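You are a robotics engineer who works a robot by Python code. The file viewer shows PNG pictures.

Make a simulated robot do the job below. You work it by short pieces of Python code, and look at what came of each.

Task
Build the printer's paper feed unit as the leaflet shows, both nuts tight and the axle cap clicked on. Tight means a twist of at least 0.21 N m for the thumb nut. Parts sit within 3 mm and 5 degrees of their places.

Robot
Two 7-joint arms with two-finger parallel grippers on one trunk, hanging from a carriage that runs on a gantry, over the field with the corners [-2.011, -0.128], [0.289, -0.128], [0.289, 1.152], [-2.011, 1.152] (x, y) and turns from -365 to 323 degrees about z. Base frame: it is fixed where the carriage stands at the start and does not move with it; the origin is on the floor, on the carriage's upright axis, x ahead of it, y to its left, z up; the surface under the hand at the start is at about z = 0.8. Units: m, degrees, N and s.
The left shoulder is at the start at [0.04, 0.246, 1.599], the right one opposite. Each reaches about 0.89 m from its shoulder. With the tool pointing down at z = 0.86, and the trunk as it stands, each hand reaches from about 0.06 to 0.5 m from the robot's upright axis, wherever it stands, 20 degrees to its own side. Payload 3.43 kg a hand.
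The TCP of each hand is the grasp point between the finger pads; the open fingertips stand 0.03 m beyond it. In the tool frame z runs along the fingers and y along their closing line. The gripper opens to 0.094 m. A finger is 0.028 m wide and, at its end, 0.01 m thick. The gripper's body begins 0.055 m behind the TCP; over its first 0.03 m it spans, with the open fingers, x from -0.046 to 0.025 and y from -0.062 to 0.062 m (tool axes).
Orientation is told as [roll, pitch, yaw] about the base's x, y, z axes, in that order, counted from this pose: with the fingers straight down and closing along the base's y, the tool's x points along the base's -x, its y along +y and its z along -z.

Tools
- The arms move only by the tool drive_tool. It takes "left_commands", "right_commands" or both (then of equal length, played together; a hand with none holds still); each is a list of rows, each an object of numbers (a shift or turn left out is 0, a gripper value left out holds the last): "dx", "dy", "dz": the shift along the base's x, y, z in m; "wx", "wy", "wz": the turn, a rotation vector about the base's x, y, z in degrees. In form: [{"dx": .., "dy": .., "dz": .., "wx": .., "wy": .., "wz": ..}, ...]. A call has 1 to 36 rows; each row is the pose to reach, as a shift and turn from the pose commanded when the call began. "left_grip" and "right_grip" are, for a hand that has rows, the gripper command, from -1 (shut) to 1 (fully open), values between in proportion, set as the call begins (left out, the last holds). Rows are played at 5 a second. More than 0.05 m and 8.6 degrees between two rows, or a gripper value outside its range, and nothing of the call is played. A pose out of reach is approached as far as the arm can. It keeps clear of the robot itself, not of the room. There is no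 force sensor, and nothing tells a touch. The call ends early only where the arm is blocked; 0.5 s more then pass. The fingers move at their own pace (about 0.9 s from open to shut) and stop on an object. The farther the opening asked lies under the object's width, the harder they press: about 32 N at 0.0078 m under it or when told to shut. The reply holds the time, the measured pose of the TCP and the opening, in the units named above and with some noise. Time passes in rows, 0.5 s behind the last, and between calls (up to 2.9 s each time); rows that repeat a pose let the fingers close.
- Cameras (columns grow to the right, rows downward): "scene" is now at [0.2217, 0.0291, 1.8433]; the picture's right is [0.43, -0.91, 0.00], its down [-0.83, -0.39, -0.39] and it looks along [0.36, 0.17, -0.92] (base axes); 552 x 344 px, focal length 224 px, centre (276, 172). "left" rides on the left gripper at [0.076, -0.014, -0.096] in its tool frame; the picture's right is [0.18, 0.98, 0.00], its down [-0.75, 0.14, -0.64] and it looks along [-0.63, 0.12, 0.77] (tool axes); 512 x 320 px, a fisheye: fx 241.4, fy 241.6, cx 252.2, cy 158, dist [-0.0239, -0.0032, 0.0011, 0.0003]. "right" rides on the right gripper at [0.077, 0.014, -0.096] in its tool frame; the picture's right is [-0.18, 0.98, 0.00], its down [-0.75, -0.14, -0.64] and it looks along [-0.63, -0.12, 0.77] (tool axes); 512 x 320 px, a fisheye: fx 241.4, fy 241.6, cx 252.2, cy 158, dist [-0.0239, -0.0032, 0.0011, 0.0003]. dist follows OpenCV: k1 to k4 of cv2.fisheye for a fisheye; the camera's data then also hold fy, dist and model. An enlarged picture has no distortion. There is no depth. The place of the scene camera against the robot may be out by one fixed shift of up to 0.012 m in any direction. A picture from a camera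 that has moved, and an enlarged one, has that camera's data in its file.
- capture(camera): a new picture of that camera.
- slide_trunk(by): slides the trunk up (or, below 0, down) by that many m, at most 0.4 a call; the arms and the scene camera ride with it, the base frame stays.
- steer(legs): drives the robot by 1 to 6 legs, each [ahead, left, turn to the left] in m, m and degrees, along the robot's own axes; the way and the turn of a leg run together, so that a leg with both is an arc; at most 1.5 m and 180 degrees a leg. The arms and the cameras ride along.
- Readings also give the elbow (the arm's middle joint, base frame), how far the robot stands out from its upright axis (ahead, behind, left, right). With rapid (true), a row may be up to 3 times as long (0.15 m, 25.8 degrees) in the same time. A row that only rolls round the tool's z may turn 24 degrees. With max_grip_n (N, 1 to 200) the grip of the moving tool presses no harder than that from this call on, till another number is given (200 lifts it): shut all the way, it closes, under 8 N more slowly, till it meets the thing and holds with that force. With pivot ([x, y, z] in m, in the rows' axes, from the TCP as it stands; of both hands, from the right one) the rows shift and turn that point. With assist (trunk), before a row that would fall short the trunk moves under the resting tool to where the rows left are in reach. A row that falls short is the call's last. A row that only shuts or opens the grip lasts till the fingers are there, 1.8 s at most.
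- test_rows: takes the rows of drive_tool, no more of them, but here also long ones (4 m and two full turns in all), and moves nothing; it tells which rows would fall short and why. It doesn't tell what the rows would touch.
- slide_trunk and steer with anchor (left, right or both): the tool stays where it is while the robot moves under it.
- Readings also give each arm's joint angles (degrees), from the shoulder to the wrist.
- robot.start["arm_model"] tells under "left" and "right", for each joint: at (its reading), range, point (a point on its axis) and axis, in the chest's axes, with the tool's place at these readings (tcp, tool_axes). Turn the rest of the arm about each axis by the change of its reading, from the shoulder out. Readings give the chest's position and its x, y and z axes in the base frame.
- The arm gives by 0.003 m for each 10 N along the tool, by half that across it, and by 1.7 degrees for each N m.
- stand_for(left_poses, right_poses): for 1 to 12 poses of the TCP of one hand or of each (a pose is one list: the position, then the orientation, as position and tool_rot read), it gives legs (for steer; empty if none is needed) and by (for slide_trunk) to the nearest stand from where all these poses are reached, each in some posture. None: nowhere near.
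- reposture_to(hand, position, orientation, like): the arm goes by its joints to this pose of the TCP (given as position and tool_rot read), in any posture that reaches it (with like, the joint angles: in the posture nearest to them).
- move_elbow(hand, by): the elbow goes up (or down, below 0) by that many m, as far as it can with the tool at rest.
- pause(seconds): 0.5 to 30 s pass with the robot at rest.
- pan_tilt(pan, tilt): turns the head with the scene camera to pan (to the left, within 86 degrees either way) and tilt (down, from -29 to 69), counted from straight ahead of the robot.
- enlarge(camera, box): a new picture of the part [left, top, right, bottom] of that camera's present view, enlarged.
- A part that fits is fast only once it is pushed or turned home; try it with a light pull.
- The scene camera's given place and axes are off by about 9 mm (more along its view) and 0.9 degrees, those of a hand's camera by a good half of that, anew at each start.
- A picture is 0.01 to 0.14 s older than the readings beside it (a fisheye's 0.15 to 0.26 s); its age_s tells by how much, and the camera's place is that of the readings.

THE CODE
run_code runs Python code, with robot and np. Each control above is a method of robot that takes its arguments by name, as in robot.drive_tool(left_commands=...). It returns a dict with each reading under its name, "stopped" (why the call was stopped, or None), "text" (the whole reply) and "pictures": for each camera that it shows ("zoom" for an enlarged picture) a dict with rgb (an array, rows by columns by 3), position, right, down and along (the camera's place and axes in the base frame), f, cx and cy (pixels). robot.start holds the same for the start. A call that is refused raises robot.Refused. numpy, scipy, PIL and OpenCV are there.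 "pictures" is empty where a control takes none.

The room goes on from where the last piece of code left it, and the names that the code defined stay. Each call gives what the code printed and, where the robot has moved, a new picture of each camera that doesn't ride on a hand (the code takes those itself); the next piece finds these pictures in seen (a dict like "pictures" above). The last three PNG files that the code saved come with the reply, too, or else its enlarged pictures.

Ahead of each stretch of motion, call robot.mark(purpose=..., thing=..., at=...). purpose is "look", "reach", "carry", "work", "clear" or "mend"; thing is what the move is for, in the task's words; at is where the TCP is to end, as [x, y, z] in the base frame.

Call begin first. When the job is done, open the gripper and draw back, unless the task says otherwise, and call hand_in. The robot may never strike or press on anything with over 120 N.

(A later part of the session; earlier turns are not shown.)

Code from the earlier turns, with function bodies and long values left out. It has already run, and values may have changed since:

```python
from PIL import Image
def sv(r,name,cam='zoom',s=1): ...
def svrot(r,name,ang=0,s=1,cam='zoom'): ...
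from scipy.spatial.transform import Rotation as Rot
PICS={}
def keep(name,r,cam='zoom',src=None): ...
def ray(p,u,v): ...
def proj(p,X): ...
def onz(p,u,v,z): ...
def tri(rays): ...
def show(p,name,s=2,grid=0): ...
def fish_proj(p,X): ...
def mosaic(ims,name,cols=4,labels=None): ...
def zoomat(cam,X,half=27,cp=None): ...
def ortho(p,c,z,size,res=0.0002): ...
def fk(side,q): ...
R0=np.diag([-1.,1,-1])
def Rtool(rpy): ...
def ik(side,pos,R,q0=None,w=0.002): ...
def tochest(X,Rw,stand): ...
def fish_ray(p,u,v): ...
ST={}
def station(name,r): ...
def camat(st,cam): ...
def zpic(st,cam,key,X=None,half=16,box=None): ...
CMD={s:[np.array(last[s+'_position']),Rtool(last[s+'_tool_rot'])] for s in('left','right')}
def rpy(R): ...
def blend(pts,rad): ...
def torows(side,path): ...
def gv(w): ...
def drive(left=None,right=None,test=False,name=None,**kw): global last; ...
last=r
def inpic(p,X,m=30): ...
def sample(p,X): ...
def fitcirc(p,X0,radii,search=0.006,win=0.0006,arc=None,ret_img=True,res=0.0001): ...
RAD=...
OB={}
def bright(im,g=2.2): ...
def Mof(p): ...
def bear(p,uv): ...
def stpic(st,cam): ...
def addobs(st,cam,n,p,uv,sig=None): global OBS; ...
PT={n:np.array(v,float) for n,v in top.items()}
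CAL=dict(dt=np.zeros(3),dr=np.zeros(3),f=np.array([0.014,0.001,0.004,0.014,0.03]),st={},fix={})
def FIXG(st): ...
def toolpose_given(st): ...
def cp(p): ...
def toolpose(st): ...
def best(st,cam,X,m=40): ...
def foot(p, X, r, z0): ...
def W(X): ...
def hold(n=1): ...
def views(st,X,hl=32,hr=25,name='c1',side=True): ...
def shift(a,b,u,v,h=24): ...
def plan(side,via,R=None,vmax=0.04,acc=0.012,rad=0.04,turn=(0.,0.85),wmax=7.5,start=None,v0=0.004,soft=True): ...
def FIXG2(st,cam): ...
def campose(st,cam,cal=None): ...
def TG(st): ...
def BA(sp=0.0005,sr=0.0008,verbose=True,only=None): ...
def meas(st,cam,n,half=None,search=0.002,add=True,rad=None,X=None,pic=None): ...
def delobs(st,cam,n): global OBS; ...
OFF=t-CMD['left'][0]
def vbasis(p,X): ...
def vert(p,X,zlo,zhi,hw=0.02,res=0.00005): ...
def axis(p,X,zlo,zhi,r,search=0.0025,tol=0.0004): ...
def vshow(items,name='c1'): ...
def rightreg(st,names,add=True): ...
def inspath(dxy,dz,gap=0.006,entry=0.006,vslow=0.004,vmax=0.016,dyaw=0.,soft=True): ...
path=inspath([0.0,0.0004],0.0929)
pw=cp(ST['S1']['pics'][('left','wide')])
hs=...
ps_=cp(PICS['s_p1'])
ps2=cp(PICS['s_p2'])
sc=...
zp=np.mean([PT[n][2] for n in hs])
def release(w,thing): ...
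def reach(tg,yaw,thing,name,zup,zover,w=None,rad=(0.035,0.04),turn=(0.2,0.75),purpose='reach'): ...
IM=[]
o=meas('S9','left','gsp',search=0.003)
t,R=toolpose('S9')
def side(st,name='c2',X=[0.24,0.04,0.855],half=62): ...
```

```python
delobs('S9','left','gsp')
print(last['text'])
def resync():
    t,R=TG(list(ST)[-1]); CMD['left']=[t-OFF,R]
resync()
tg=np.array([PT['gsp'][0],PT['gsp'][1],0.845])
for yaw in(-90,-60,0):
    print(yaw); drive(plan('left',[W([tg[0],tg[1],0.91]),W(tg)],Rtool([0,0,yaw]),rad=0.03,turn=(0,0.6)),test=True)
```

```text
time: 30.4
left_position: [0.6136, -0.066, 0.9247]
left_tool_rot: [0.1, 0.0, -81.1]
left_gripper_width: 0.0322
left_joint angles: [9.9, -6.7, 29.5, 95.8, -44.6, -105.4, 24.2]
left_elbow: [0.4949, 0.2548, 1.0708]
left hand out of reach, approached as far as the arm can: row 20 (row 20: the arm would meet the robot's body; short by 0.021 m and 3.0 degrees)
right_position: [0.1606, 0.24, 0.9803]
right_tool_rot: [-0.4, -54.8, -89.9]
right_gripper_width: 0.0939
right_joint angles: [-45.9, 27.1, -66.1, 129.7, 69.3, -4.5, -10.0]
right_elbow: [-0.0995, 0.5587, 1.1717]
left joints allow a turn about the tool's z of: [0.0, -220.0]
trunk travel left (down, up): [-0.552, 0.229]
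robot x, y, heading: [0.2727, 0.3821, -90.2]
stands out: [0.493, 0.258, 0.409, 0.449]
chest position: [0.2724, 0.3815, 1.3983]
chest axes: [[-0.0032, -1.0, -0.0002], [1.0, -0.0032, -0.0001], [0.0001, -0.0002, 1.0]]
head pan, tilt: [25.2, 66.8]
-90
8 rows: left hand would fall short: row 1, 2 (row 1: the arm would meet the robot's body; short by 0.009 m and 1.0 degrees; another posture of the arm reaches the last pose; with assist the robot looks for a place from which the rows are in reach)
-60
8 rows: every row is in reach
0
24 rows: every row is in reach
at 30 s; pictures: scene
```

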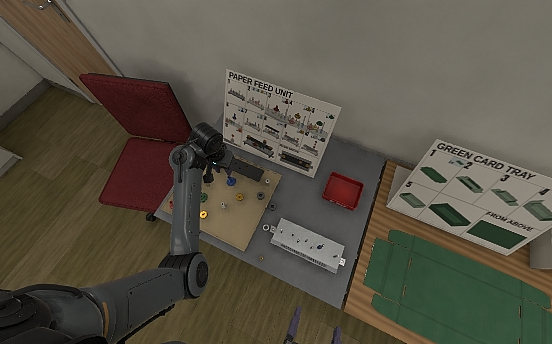

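```python
def ok(path):
    r=robot.test_rows(left_commands=torows('left',path)); good='every row is in reach' in r['text']
    if not good: print('TEST:',r['text'])
    return good
def go(path,purpose,thing,name=None,**kw):
    if not ok(path): raise RuntimeError('path not in reach')
    robot.mark(purpose=purpose,thing=thing,at=[float(x) for x in path[-1][0]+OFF])
    return drive(path,name=name,**kw)
def reach(tg,yaw,thing,name,zup,zover,w=None,rad=(0.035,0.04),turn=(0.2,0.75),purpose='reach'):
    c=CMD['left'][0]; tg=np.array(tg,float)
    path=plan('left',[[c[0],c[1],zup],W([tg[0],tg[1],zover]),W(tg)],Rtool([0,0,yaw]),rad=list(rad),turn=turn,vmax=0.045)
    kw={} if w is None else dict(left_grip=gv(w))
    return go(path,purpose,thing,name,**kw)
path=plan('left',[W([tg[0],tg[1],0.905]),W(tg)],Rtool([0,0,-78]),rad=0.03,turn=(0,0.5),vmax=0.025,acc=0.008)
go(path,'reach','green spacer','S10')
views('S10',PT['gsp']-[0,0,0.008],side=False,name='c1')
IM=[]; o=meas('S10','left','gsp',search=0.003); t,R=toolpose('S10'); print('in tool',R.T@(o['X']-t))
Image.fromarray(camat('S10','left')['rgb']).resize((1024,640),Image.LANCZOS).save('c2.png')
```

```text
[S10] t=32.3 stop=None L=[ 0.6686 -0.0775  0.8463] rot=[-0.1, 0.1, -77.9] w=0.0322 err_mm=[-1.  -0.4  0.1] err_deg=[0.08 0.12 0.1 ] q=[10.2, 5.4, 25.7, 77.7, -39.7, -89.2, 25.7]
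    ["left joints allow a turn about the tool's z of: [280.0, -330.0]"]
S10 left gsp [ 0.6684 -0.0775  0.8251] d_mm [0.52 0.04] [ 6.62 11.77] 0.045
in tool [-0.0007 -0.0005  0.0217]
at 32 s; pictures: scene, c1.png, c2.png
```

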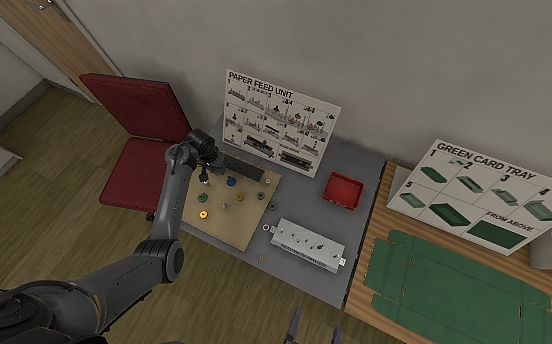

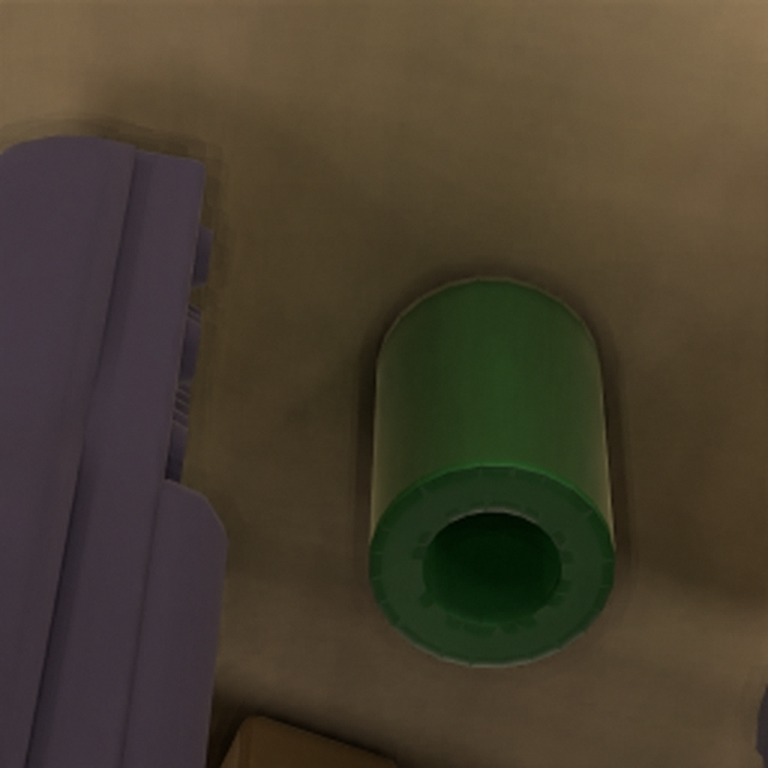

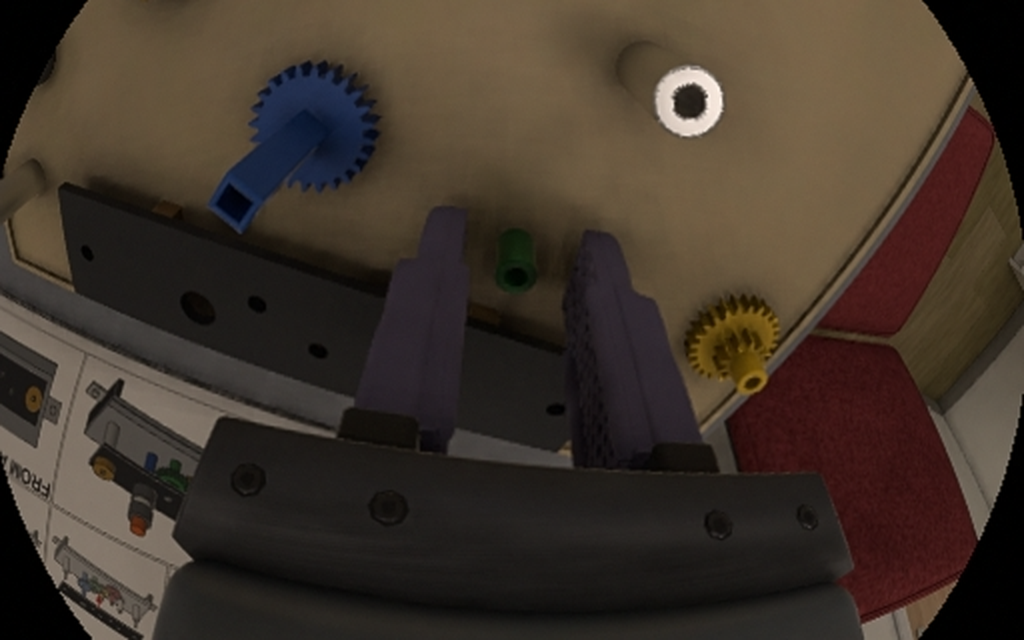

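```python
RAD.update(h5=(0.008,),**{n:(0.00375,) for n in['hA','h1','h2','h3','h4','hB']})
for n in ['yel','post1','hA','h3','h4','h5','hB']: meas('S10','left',n,search=0.003)
zpic('S10','left','bluegear',[0.600,-0.06,0.822],48); zpic('S10','left','yelgear',[0.7597,-0.0797,0.818],30)
mosaic(IM,'c1',4); BA(verbose=False); print(CAL['st']['S10'])
t,R=toolpose('S10'); H=R.T@(PT['gsp']-t); print('top in tool',H,t); OFF=t-CMD['left'][0]; print(OFF)
def grip(thing,name,N=15):
    robot.mark(purpose='reach',thing=thing,at=[float(x) for x in CMD['left'][0]+OFF])
    return drive(hold(1),name=name,left_grip=-1,max_grip_n=N)
def inhand(st,H,rad,half=26):
    # where the top circle is in the tool frame, at the same depth along the tool
    t,R=toolpose(st); X=t+R@H; p=cp(zpic(st,'left','held',X,half)); o=fitcirc(p,X,rad,search=0.0015); IM.append(o['img'])
    h=R.T@(o['X']-t); print('in hand',(h*1000).round(2),(o['r']*2000).round(2),round(o['mad'],3)); return h
grip('green spacer','S11'); IM=[]; h=inhand('S11',H,RAD['gsp']); mosaic(IM,'c2',1)
```

```text
S10 left yel [ 0.7602 -0.0797  0.8337] d_mm [ 0.76 -0.12] [ 6.75 12.02] 0.013
S10 left post1 [ 0.6779 -0.0117  0.844 ] d_mm [ 0.61 -0.04] [ 7.17 14.45] 0.016
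S10 left hA [ 0.708  -0.1306  0.8206] d_mm [ 1.76 -1.58] [7.61] 0.0
S10 left h3 [ 0.6176 -0.1361  0.8206] d_mm [-0.36 -1.03] [7.61] 0.004
S10 left h4 [ 0.5929 -0.1234  0.8206] d_mm [-0.74 -0.86] [7.61] 0.001
S10 left h5 [ 0.5679 -0.1357  0.8206] d_mm [-0.52 -1.58] [16.04] 0.027
S10 left hB [ 0.5107 -0.129   0.8206] d_mm [-1.58 -0.84] [7.59] 0.004
BA dt mm [ 0.12 -3.45  6.93] [0.24 0.15 0.27] dr deg [ 0.277 -0.03   0.216] cost 21.8 505 []
[-0.0003 -0.     -0.0001 -0.      0.0003  0.0003]
top in tool [-0.0008 -0.0005  0.0218] [ 0.6686 -0.0768  0.8467]
[-0.001   0.0003  0.0006]
[S11] t=34.1 stop=None L=[ 0.6686 -0.0773  0.846 ] rot=[-0.1, 0.1, -77.9] w=0.0108 err_mm=[-1.  -0.2 -0.2] err_deg=[0.08 0.12 0.1 ] q=[10.2, 5.4, 25.7, 77.7, -39.6, -89.1, 25.6]
    ["left joints allow a turn about the tool's z of: [280.0, -330.0]"]
Traceback (most recent call last):
  File "code41", line 12, in inhand
    t,R=toolpose(st); X=t+R@H; p=cp(zpic(st,'left','held',X,half)); o=fitcirc(p,X,rad,search=0.0015); IM.append(o['img'])
        ~~~~~~~~^^^^
  File "code22", line 9, in toolpose
    t,R=toolpose_given(st); d=CAL['st'].get(st,np.zeros(6)); return t+d[:3],Rot.from_rotvec(d[3:]).as_matrix()@R
        ~~~~~~~~~~~~~~^^^^
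  File "code22", line 3, in toolpose_given
    p=stpic(st,'left'); Rt=Mof(p)@HE_R.T; a=p['position']-Rt@HE_t
  File "code21", line 7, in stpic
    def stpic(st,cam): return [p for (c,k),p in ST[st]['pics'].items() if c==cam][0]
                              ~~~~~~~~~~~~~~~~~~~~~~~~~~~~~~~~~~~~~~~~~~~~~~~~~~~^^^
IndexError: list index out of range
at 34 s; pictures: scene, c1.png
```

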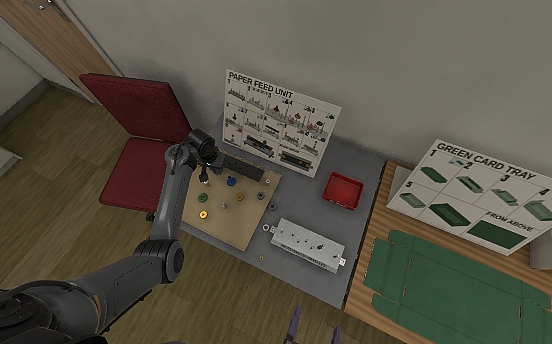

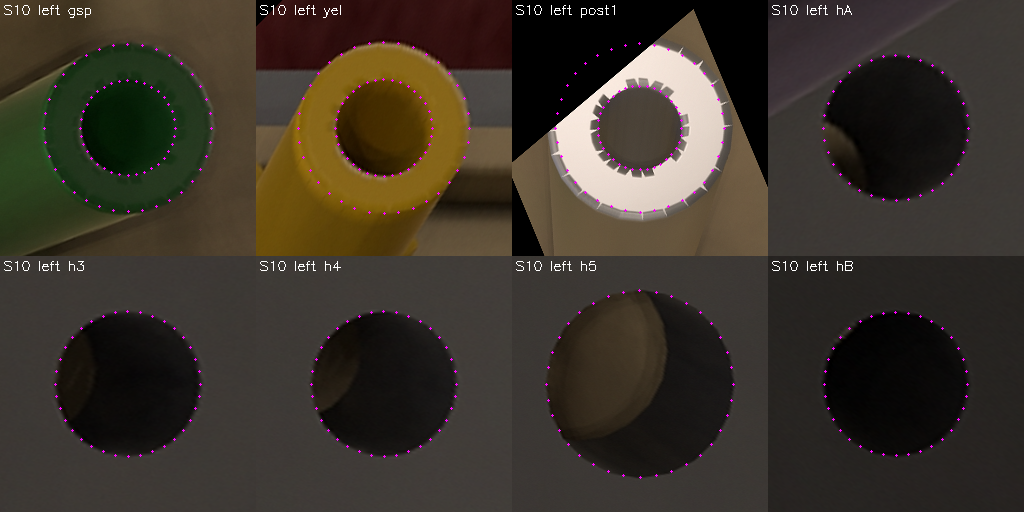

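```python
def stpic(st,cam):
    c=[p for (c_,k),p in ST[st]['pics'].items() if c_==cam]
    return c[0] if c else camat(st,cam)
delobs('S10','left','post1')
IM=[]; h=inhand('S11',H,RAD['gsp'])
H=np.array([H[0],0.0,H[2]]) if abs(h[0]-H[0])<0.0006 else np.array([h[0],0,H[2]])
OFFP=np.array([-0.0014,-0.0004,-0.0006])   # offset seen at the pins
def carry(pin,H,height,thing,name,zup,gap=0.006,yaw=0.,tipz=None,rad=(0.05,0.02),turn=(0.12,0.65),zover=None):
    global OFF
    OFF=OFFP.copy(); R=Rtool([0,0,yaw]); X=PT[pin].copy()
    if tipz is not None: X[2]=tipz
    tg=X+[0,0,gap]-R@(H+[0,0,height]); c=CMD['left'][0]
    path=plan('left',[[c[0],c[1],zup],W([tg[0],tg[1],zover or zup]),W(tg)],R,rad=list(rad),turn=turn,vmax=0.042)
    return go(path,'carry',thing,name)
carry('p4',H,0.018,'green spacer','S12',0.938)
def check(st,pin,r,zpart,zpin,hw=0.02,zl=None):
    X=PT[pin]; pr_=cp(zpic(st,'right','v',X+[0,0,0.003],17)); pl_=cp(zpic(st,'left','v',X+[0,0,0.010],42))
    a=axis(pr_,X,*zpin,0.003); b=axis(pr_,X,*zpart,r); c=axis(pl_,X,*(zl or (X[2]-0.032,X[2]-0.015)),0.003)
    t,R=toolpose(st); e=vbasis(pl_,X)[0]; lat=(t+R@H-X)@e
    print('side: pin',np.round(a,5),'part',np.round(b,5),' left: pin',np.round(c,5),'part(pred)',round(lat,5))
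    A=np.array([vbasis(pr_,X)[0][:2],e[:2]]); d=np.linalg.solve(A,[a[0]-b[0],c[0]-lat]); print('move by mm',(d*1000).round(2),'| by readings',((X-t-R@H)[:2]*1000).round(2),'tool',t)
    vshow([(pr_,X,X[2]-0.015,X[2]+0.025,hw,[(a[0]-a[1]/2,*zpin),(a[0]+a[1]/2,*zpin),(b[0]-b[1]/2,*zpart),(b[0]+b[1]/2,*zpart)]),(pl_,X,X[2]-0.04,X[2]+0.045,hw+0.006,[(c[0]-c[1]/2,X[2]-.04,X[2]),(c[0]+c[1]/2,X[2]-.04,X[2]),(lat-r,X[2],X[2]+.04),(lat+r,X[2],X[2]+.04)])])
    return d
d=check('S12','p4',0.0059,(0.8745,0.878),(0.852,0.864))
```

```text
in hand [-1.09 -0.06 21.75] [ 6.76 11.94] 0.033
[S12] t=39.8 stop=None L=[0.225  0.0449 0.9136] rot=[-0.5, -0.1, -0.1] w=0.0107 err_mm=[-0.8  0.  -0.3] err_deg=[-0.5 -0.1 -0.1] q=[2.2, -3.8, -42.2, 97.3, -8.1, -101.3, 140.3]
    ["left joints allow a turn about the tool's z of: [60.0, -90.0]"]
side: pin [-0.      0.0059] part [-0.0004  0.0118]  left: pin [0.0006 0.0059] part(pred) -0.00036
move by mm [-0.24 -1.08] | by readings [-0.65 -0.5 ] tool [0.225  0.0451 0.914 ]
at 40 s; pictures: scene, c1.png
```

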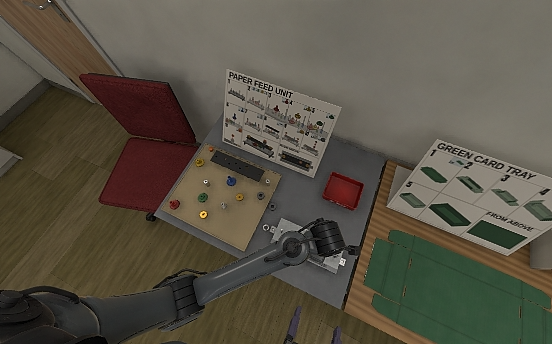

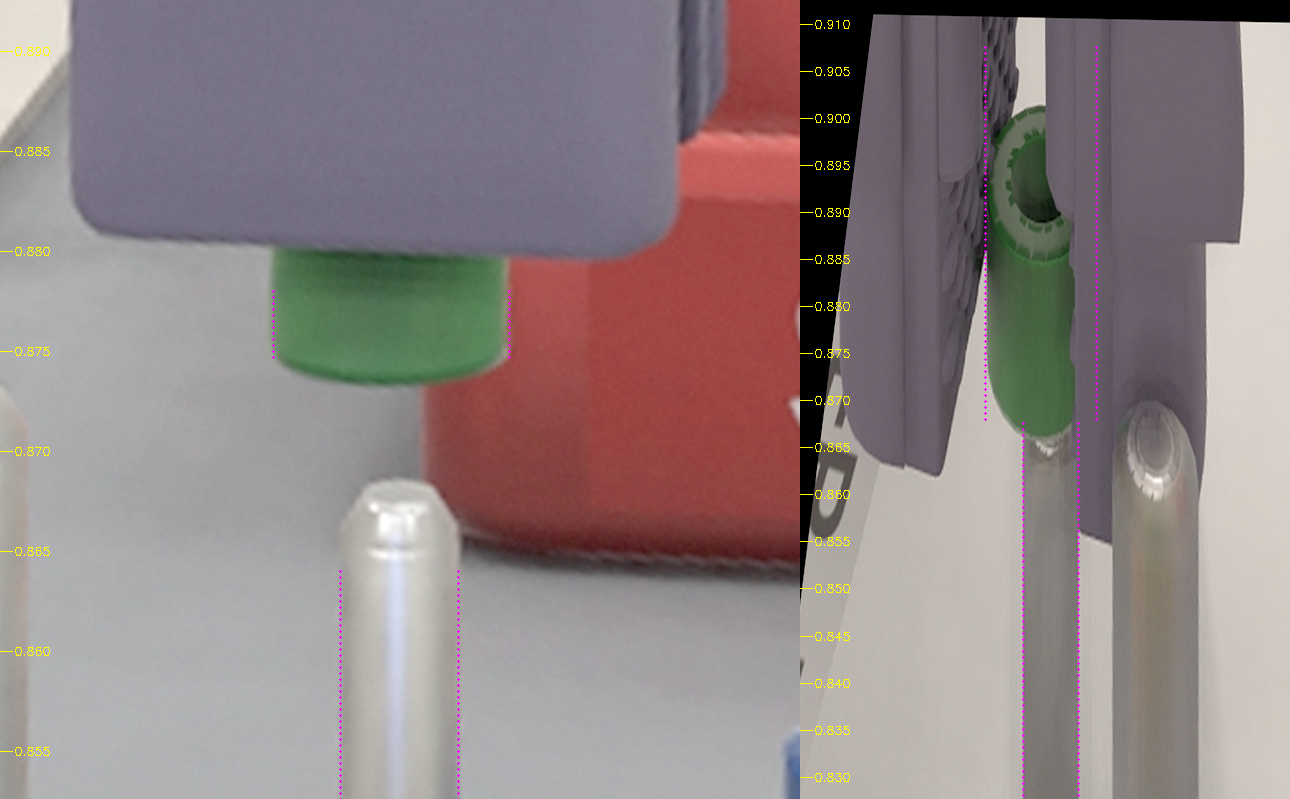

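```python
go(inspath([-0.00025,-0.0008],0.049,gap=0.007),'carry','green spacer','S13')
views('S13',[PT['p4'][0],PT['p4'][1],0.838],hl=40,hr=22)
```

```text
[S13] t=41.9 stop=None L=[0.2259 0.0442 0.8654] rot=[-0.5, -0.1, -0.2] w=0.0106 err_mm=[0.4 0.1 0.5] err_deg=[-0.5 -0.1 -0.2] q=[2.7, -2.8, -43.3, 90.0, -6.9, -93.6, 140.3]
    ["left joints allow a turn about the tool's z of: [140.0, -90.0]"]
at 42 s; pictures: scene, c1.png
```

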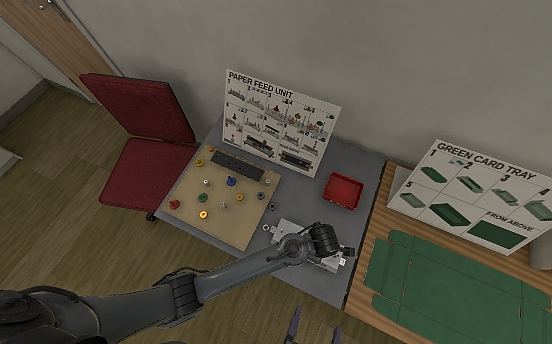

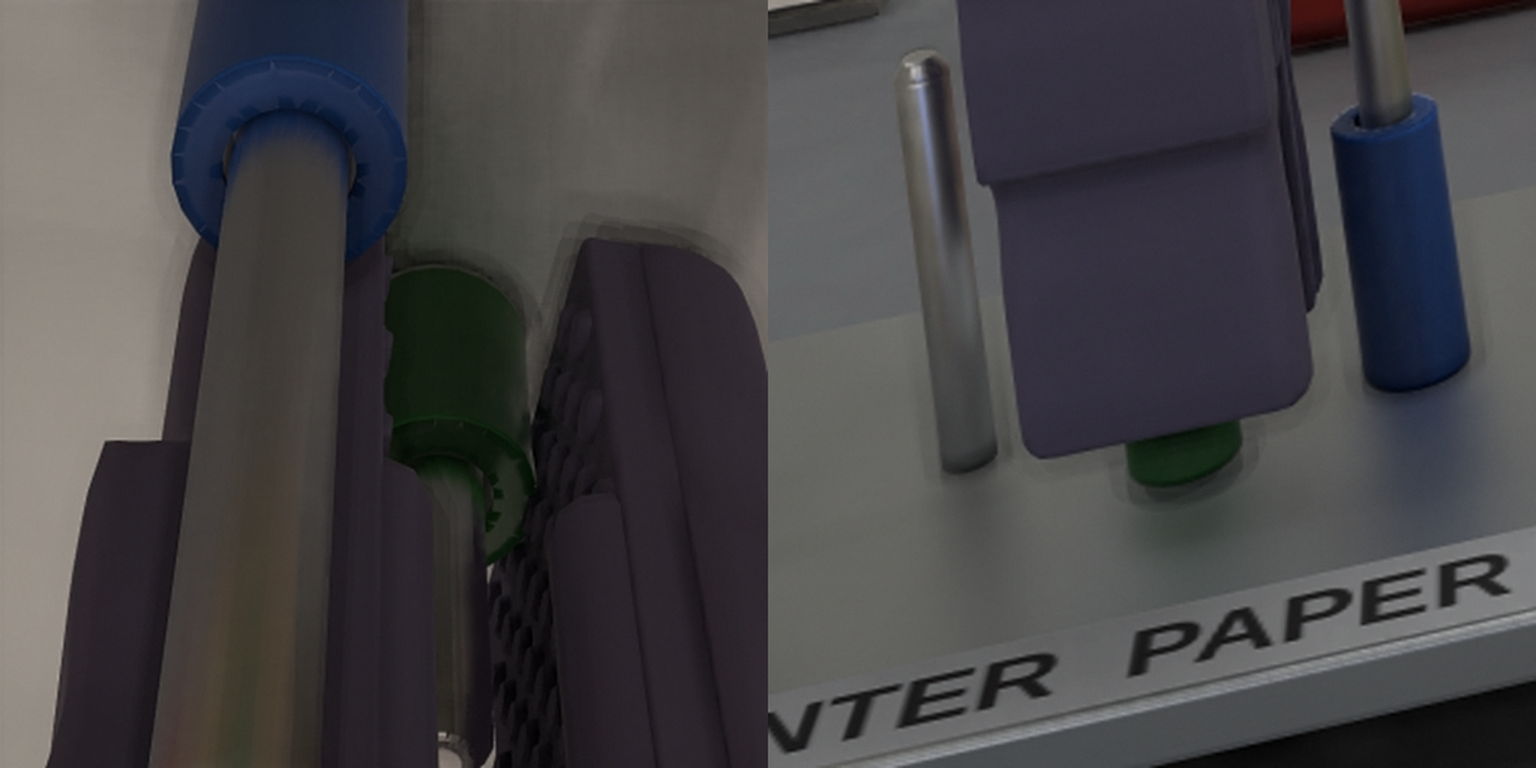

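```python
release(0.032,'green spacer')
reach([PT['ysp'][0],PT['ysp'][1],0.8318],0,'yellow spacer','S14',0.928,0.89,rad=(0.02,0.035))
views('S14',PT['ysp']-[0,0,0.003],hr=16)
IM=[]; o=meas('S14','left','ysp',search=0.003); t,R=toolpose('S14'); print('in tool',R.T@(o['X']-t),t)
Image.fromarray(camat('S14','left')['rgb']).resize((1024,640),Image.LANCZOS).save('c2.png'); side('S14','c3')
```

```text
[None] t=42.7 stop=None L=[0.226  0.0442 0.8654] rot=[-0.5, -0.1, -0.2] w=0.0317 err_mm=[0.5 0.1 0.5] err_deg=[-0.5 -0.1 -0.2] q=[2.7, -2.8, -43.3, 90.0, -6.9, -93.6, 140.3]
    ["left joints allow a turn about the tool's z of: [140.0, -90.0]"]
[S14] t=45.3 stop=None L=[0.3681 0.1465 0.8328] rot=[-0.5, -0.1, -0.2] w=0.0317 err_mm=[-1.3  1.2  0.4] err_deg=[-0.5 -0.1 -0.2] q=[-19.7, 14.9, -33.3, 110.6, -10.3, -85.7, 136.4]
    ["left joints allow a turn about the tool's z of: [360.0, -120.0]"]
S14 left ysp [0.3677 0.1454 0.8078] d_mm [-0.2   0.53] [ 6.74 12.  ] 0.028
in tool [-0.0002 -0.0007  0.0248] [0.3676 0.1463 0.8325]
at 45 s; pictures: scene, c1.png, c2.png, c3.png
```

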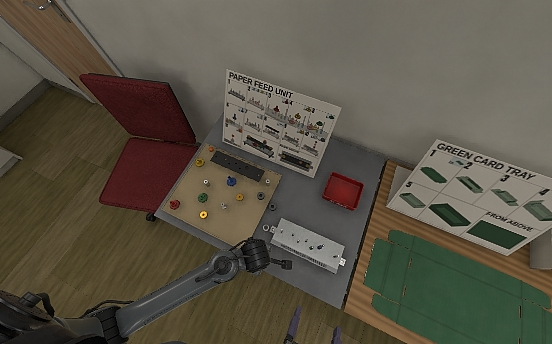

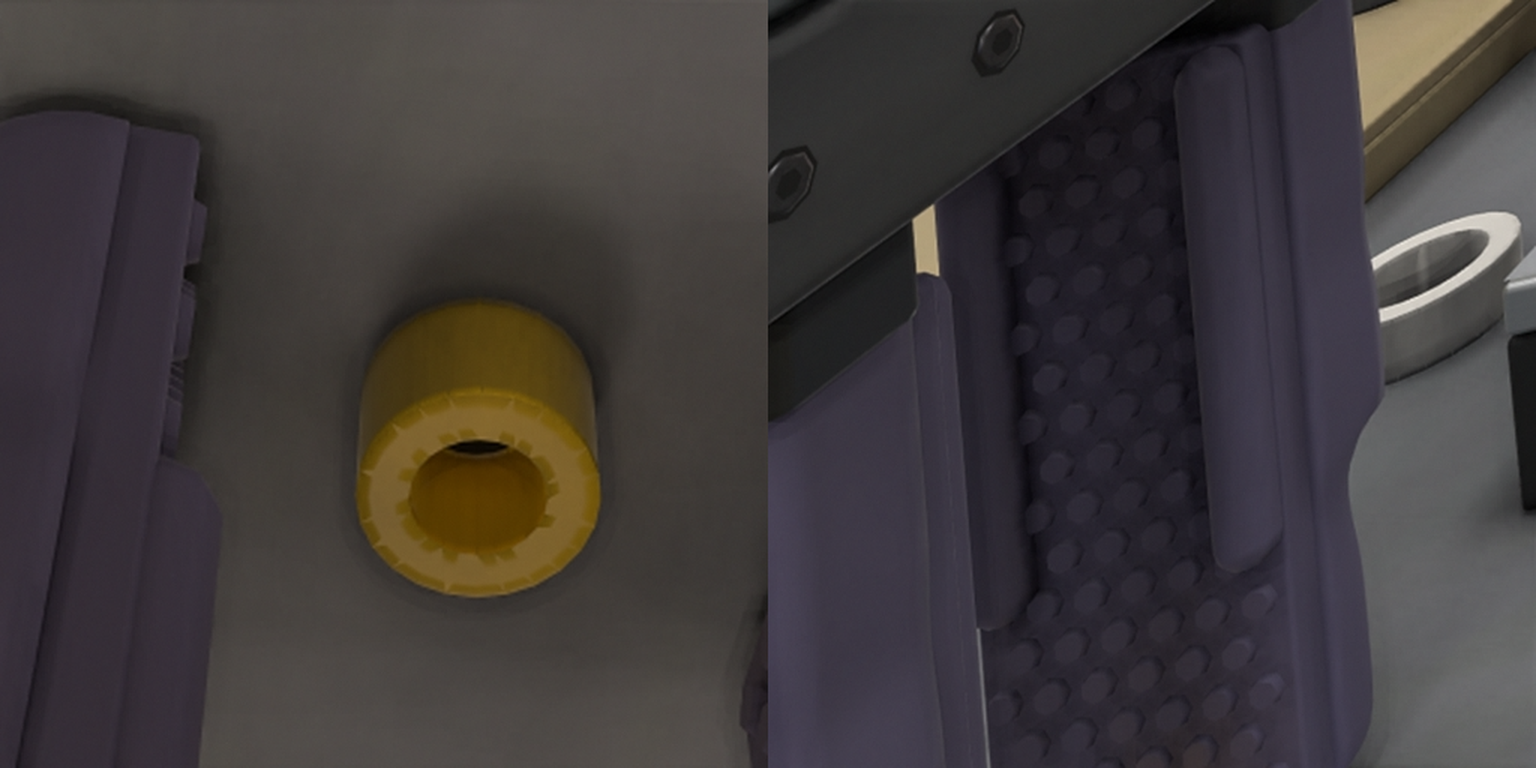

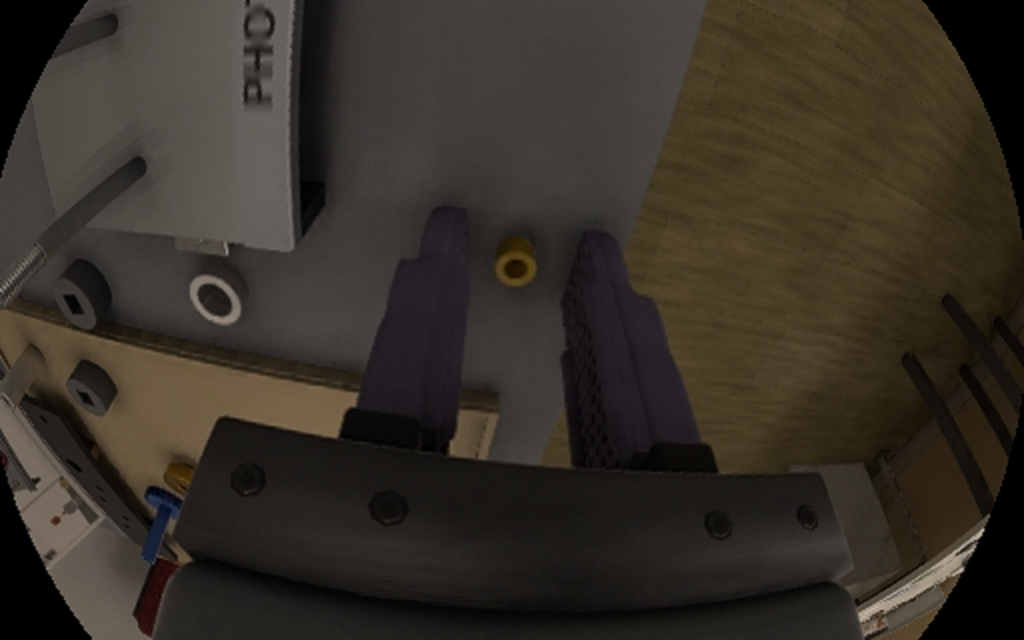

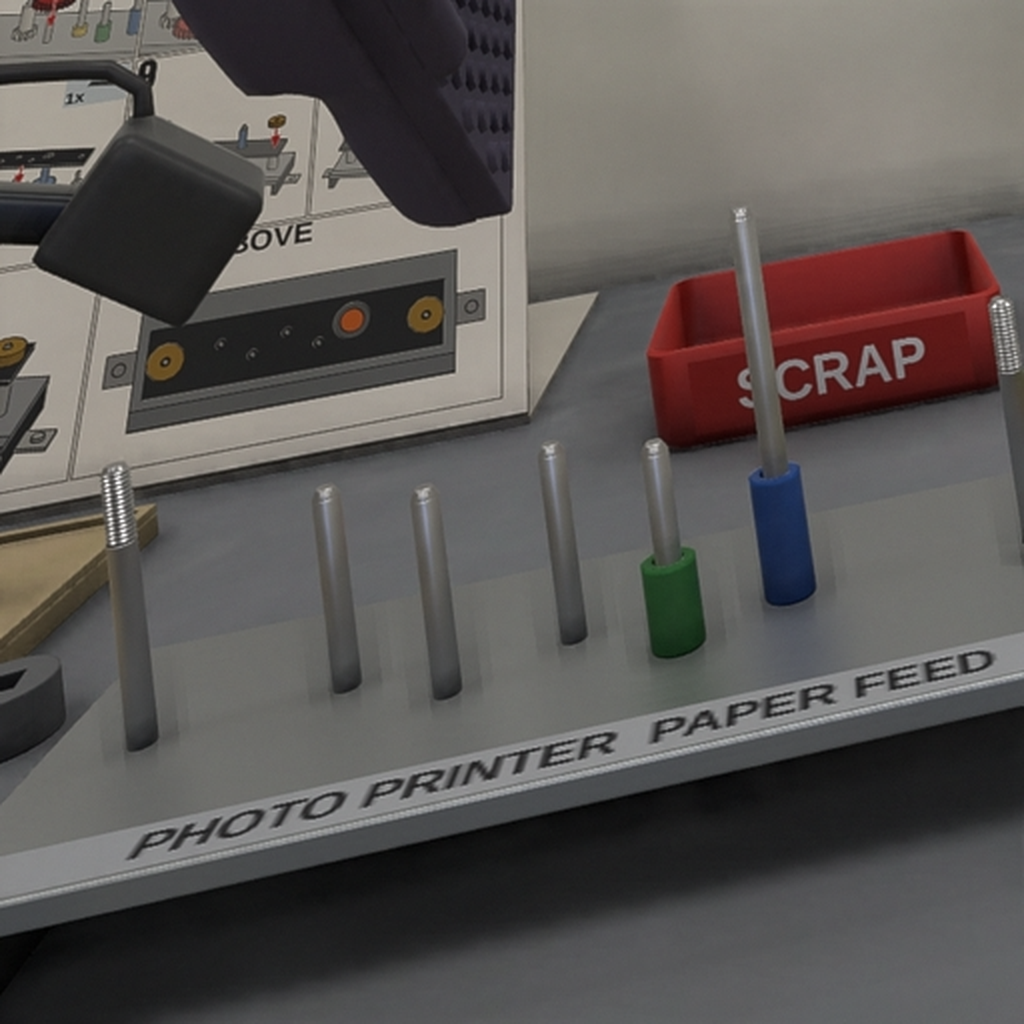

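```python
pp=cp(ST['S14']['pics'][('right','all')]); o_,d_=ray(pp,512-180/2,512-325/2); Xc=o_+d_*(0.125-o_[1])/d_[1]; print('camera lowest corner rel TCP',Xc-toolpose('S14')[0])
RAD['ring']=(0.0075,0.011)
meas('S14','left','ring',22,search=0.003)
for n in ['rol1','rol2']: zpic('S14','left',n,PT[n],20)
BA(verbose=False); print(CAL['st']['S14'],PT['ysp'],PT['ring'])
t,R=toolpose('S14'); H=R.T@(PT['ysp']-t); print('top in tool',H,t,'foot',foot(best('S14','left',PT['ysp']),PT['ysp'],0.006,0.799),'ring foot',foot(best('S14','left',PT['ring']),PT['ring'],0.011,0.799))
grip('yellow spacer','S15'); h=inhand('S15',H,RAD['ysp']); mosaic(IM,'c2',3); views('S15',PT['ysp']-[0,0,0.003],side=False)
```

```text
camera lowest corner rel TCP [-0.0838 -0.0213  0.0944]
S14 left ring [0.3973 0.045  0.808 ] d_mm [-0.99  1.44] [14.95 21.68] 0.003
BA dt mm [ 0.12 -3.44  6.92] [0.24 0.15 0.27] dr deg [ 0.278 -0.024  0.223] cost 22.4 514 []
[-0.0001 -0.0005  0.0003 -0.0001 -0.     -0.0001] [0.3679 0.145  0.8077] [0.3984 0.0436 0.807 ]
top in tool [-0.0005 -0.0007  0.0252] [0.3675 0.1458 0.8329] foot 0.7993999999999993 ring foot 0.7996999999999993
[S15] t=46.9 stop=None L=[0.3684 0.1451 0.833 ] rot=[-0.4, -0.1, 0.3] w=0.0105 err_mm=[-1.  -0.2  0.6] err_deg=[-0.4 -0.1  0.3] q=[-19.7, 14.9, -33.3, 110.8, -10.1, -85.9, 136.6]
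    ["left joints allow a turn about the tool's z of: [360.0, -120.0]"]
in hand [-0.71  0.02 25.17] [ 6.77 11.98] 0.025
at 47 s; pictures: scene, c2.png, c1.png
```

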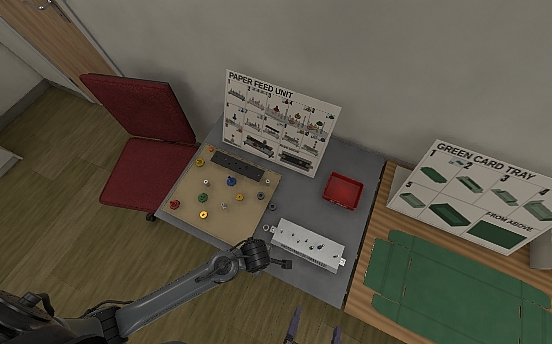

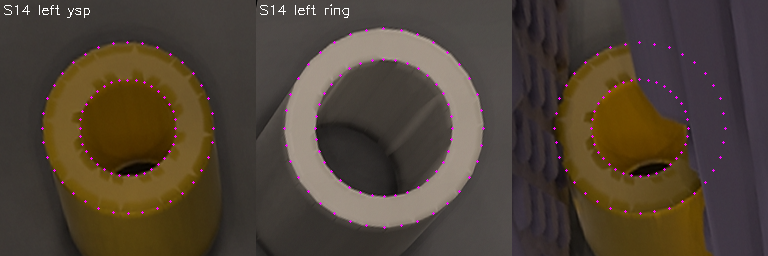

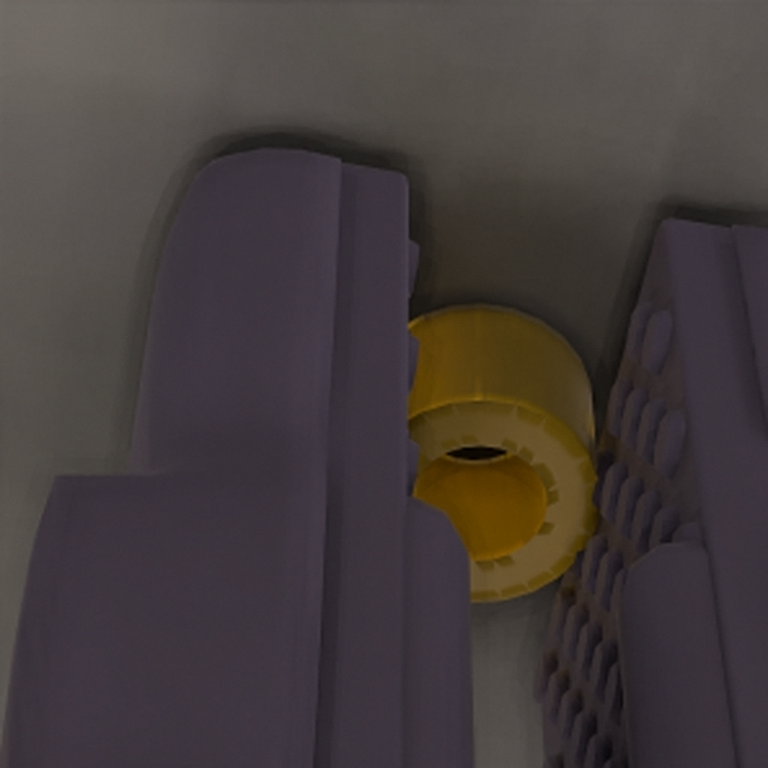

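```python
H=np.array([-0.0006,0,0.0252]); OFFP=np.array([-0.001,0.0003,0.0002])
def carry(pin,H,height,thing,name,zup,gap=0.006,yaw=0.,tipz=None,rad=(0.05,0.02),turn=(0.12,0.65),zover=None,rcomp=(0,0)):
    global OFF
    OFF=OFFP.copy(); R=Rtool([0,0,yaw]); X=PT[pin].copy()
    if tipz is not None: X[2]=tipz
    tg=X+[0,0,gap]-R@(H+[0,0,height]); c=CMD['left'][0]
    path=plan('left',[[c[0],c[1],zup],W([tg[0],tg[1],zover or zup]),W(tg)],Rtool([rcomp[0],rcomp[1],0])@R0.T@R,rad=list(rad),turn=turn,vmax=0.042)
    return go(path,'carry',thing,name)
carry('p3',H,0.0088,'yellow spacer','S16',0.928,gap=0.006,rcomp=(0.4,0.1))
d=check('S16','p3',0.0059,(0.8738,0.875),(0.852,0.864))
```

```text
[S16] t=49.5 stop=None L=[0.2478 0.0321 0.9077] rot=[0.1, 0.2, 0.2] w=0.0104 err_mm=[-2.2  0.2  0.4] err_deg=[-0.3  0.1  0.2] q=[1.1, -3.8, -37.0, 97.3, -11.6, -100.7, 138.9]
    ["left joints allow a turn about the tool's z of: [70.0, -90.0]"]
side: pin [-0.0001  0.0059] part [0.002  0.0121]  left: pin [0.0004 0.0059] part(pred) 0.00035
move by mm [2.08 0.42] | by readings [0.91 0.58] tool [0.2482 0.0316 0.9075]
at 50 s; pictures: scene, c1.png
```

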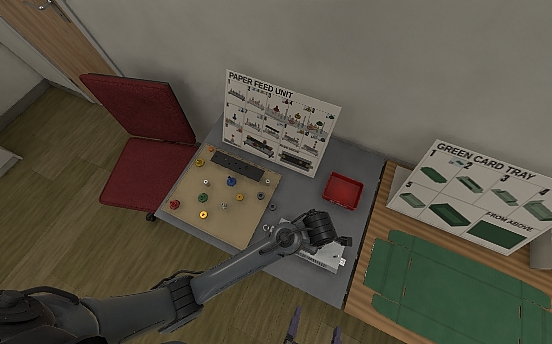

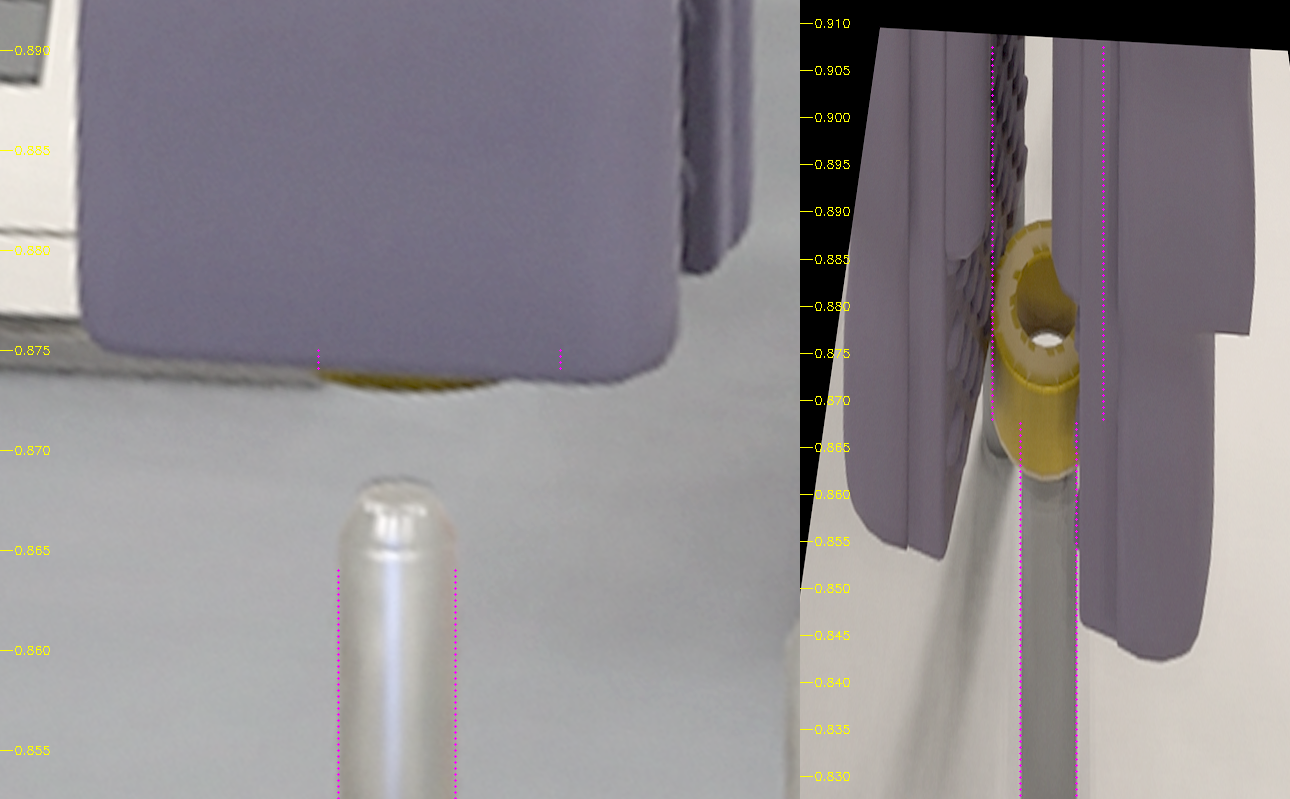

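```python
go(inspath([0.00075,0.0002],0.0486,gap=0.0065),'carry','yellow spacer','S17')
views('S17',[PT['p3'][0],PT['p3'][1],0.834],hl=40,hr=22)
```

```text
[S17] t=51.6 stop=None L=[0.2488 0.0328 0.8602] rot=[0.1, 0.2, 0.2] w=0.0104 err_mm=[-1.9  0.7  1.5] err_deg=[-0.3  0.1  0.2] q=[1.8, -2.3, -38.3, 90.0, -10.3, -92.9, 139.0]
    ["left joints allow a turn about the tool's z of: [360.0, -100.0]"]
at 52 s; pictures: scene, c1.png
```

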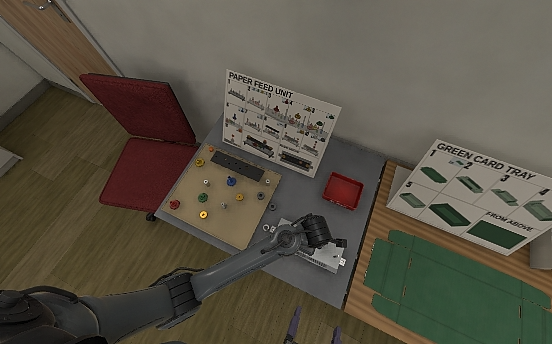

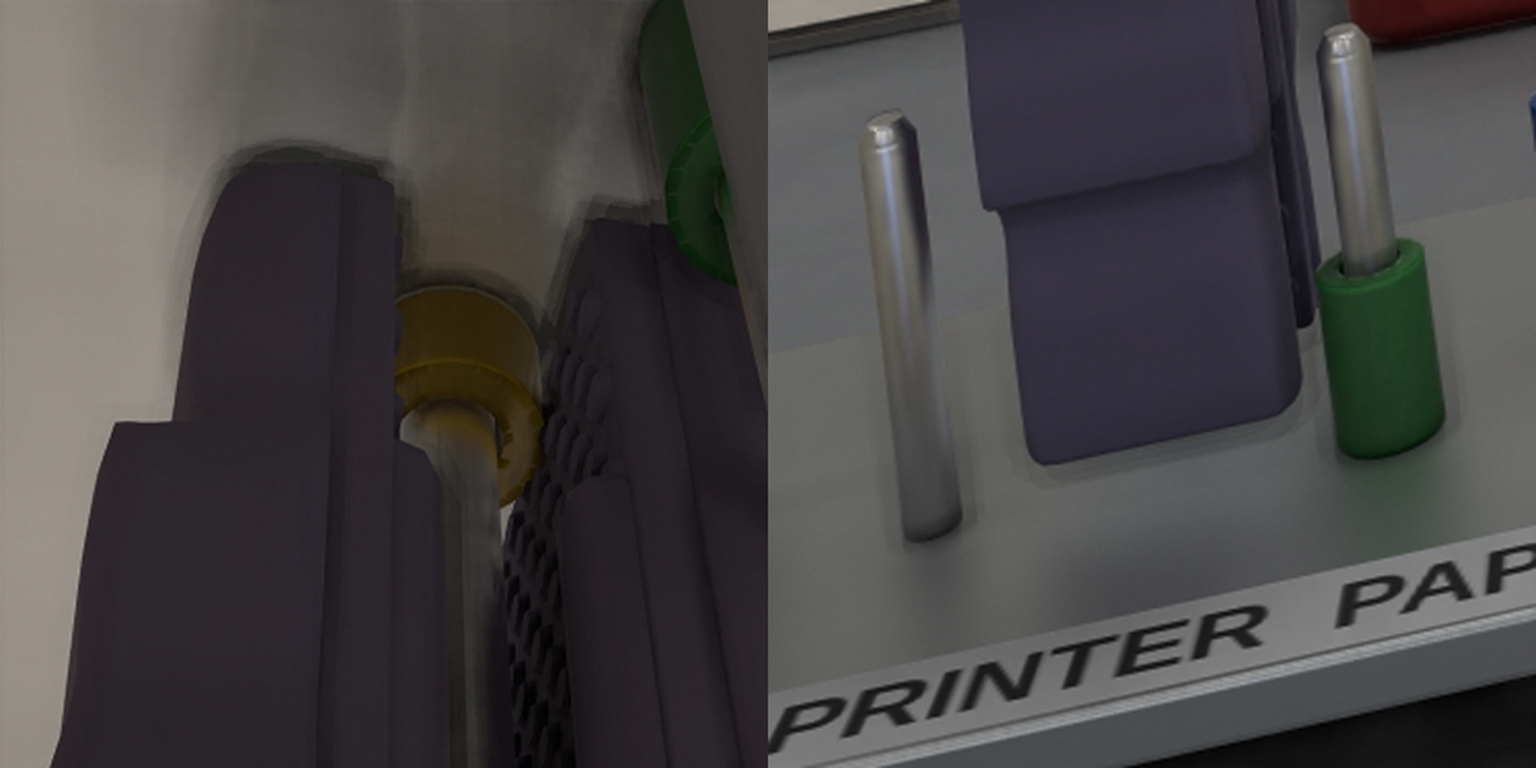

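```python
release(0.032,'yellow spacer')
OFF=np.array([-0.001,0.0005,0.0005])
reach([PT['white'][0],PT['white'][1],0.857],0,'white pinion','S18',0.935,0.915,rad=(0.025,0.04))
views('S18',PT['white']-[0,0,0.015],hl=38,side=False)
IM=[]; o=meas('S18','left','white',search=0.003); t,R=toolpose('S18'); print('in tool',R.T@(o['X']-t),t)
Image.fromarray(camat('S18','left')['rgb']).resize((1024,640),Image.LANCZOS).save('c2.png'); side('S18','c3')
```

```text
[None] t=52.6 stop=None L=[0.2488 0.0328 0.8602] rot=[0.1, 0.2, 0.2] w=0.0315 err_mm=[-1.9  0.7  1.5] err_deg=[-0.3  0.1  0.2] q=[1.8, -2.3, -38.3, 90.0, -10.3, -92.9, 139.0]
    ["left joints allow a turn about the tool's z of: [360.0, -100.0]"]
[S18] t=56.1 stop=None L=[0.5753 0.0377 0.8565] rot=[-0.3, 0.3, 0.3] w=0.0315 err_mm=[-0.9  0.3  0. ] err_deg=[-0.3  0.3  0.3] q=[-13.8, -4.6, 14.7, 106.9, -14.1, -92.3, 89.1]
    ["left joints allow a turn about the tool's z of: [310.0, -150.0]"]
S18 left white [0.575  0.0363 0.8428] d_mm [-0.18 -1.6 ] [ 6.67 11.93] 0.03
in tool [-0.0006 -0.0015  0.0137] [0.5744 0.0379 0.8565]
at 56 s; pictures: scene, c1.png, c2.png, c3.png
```

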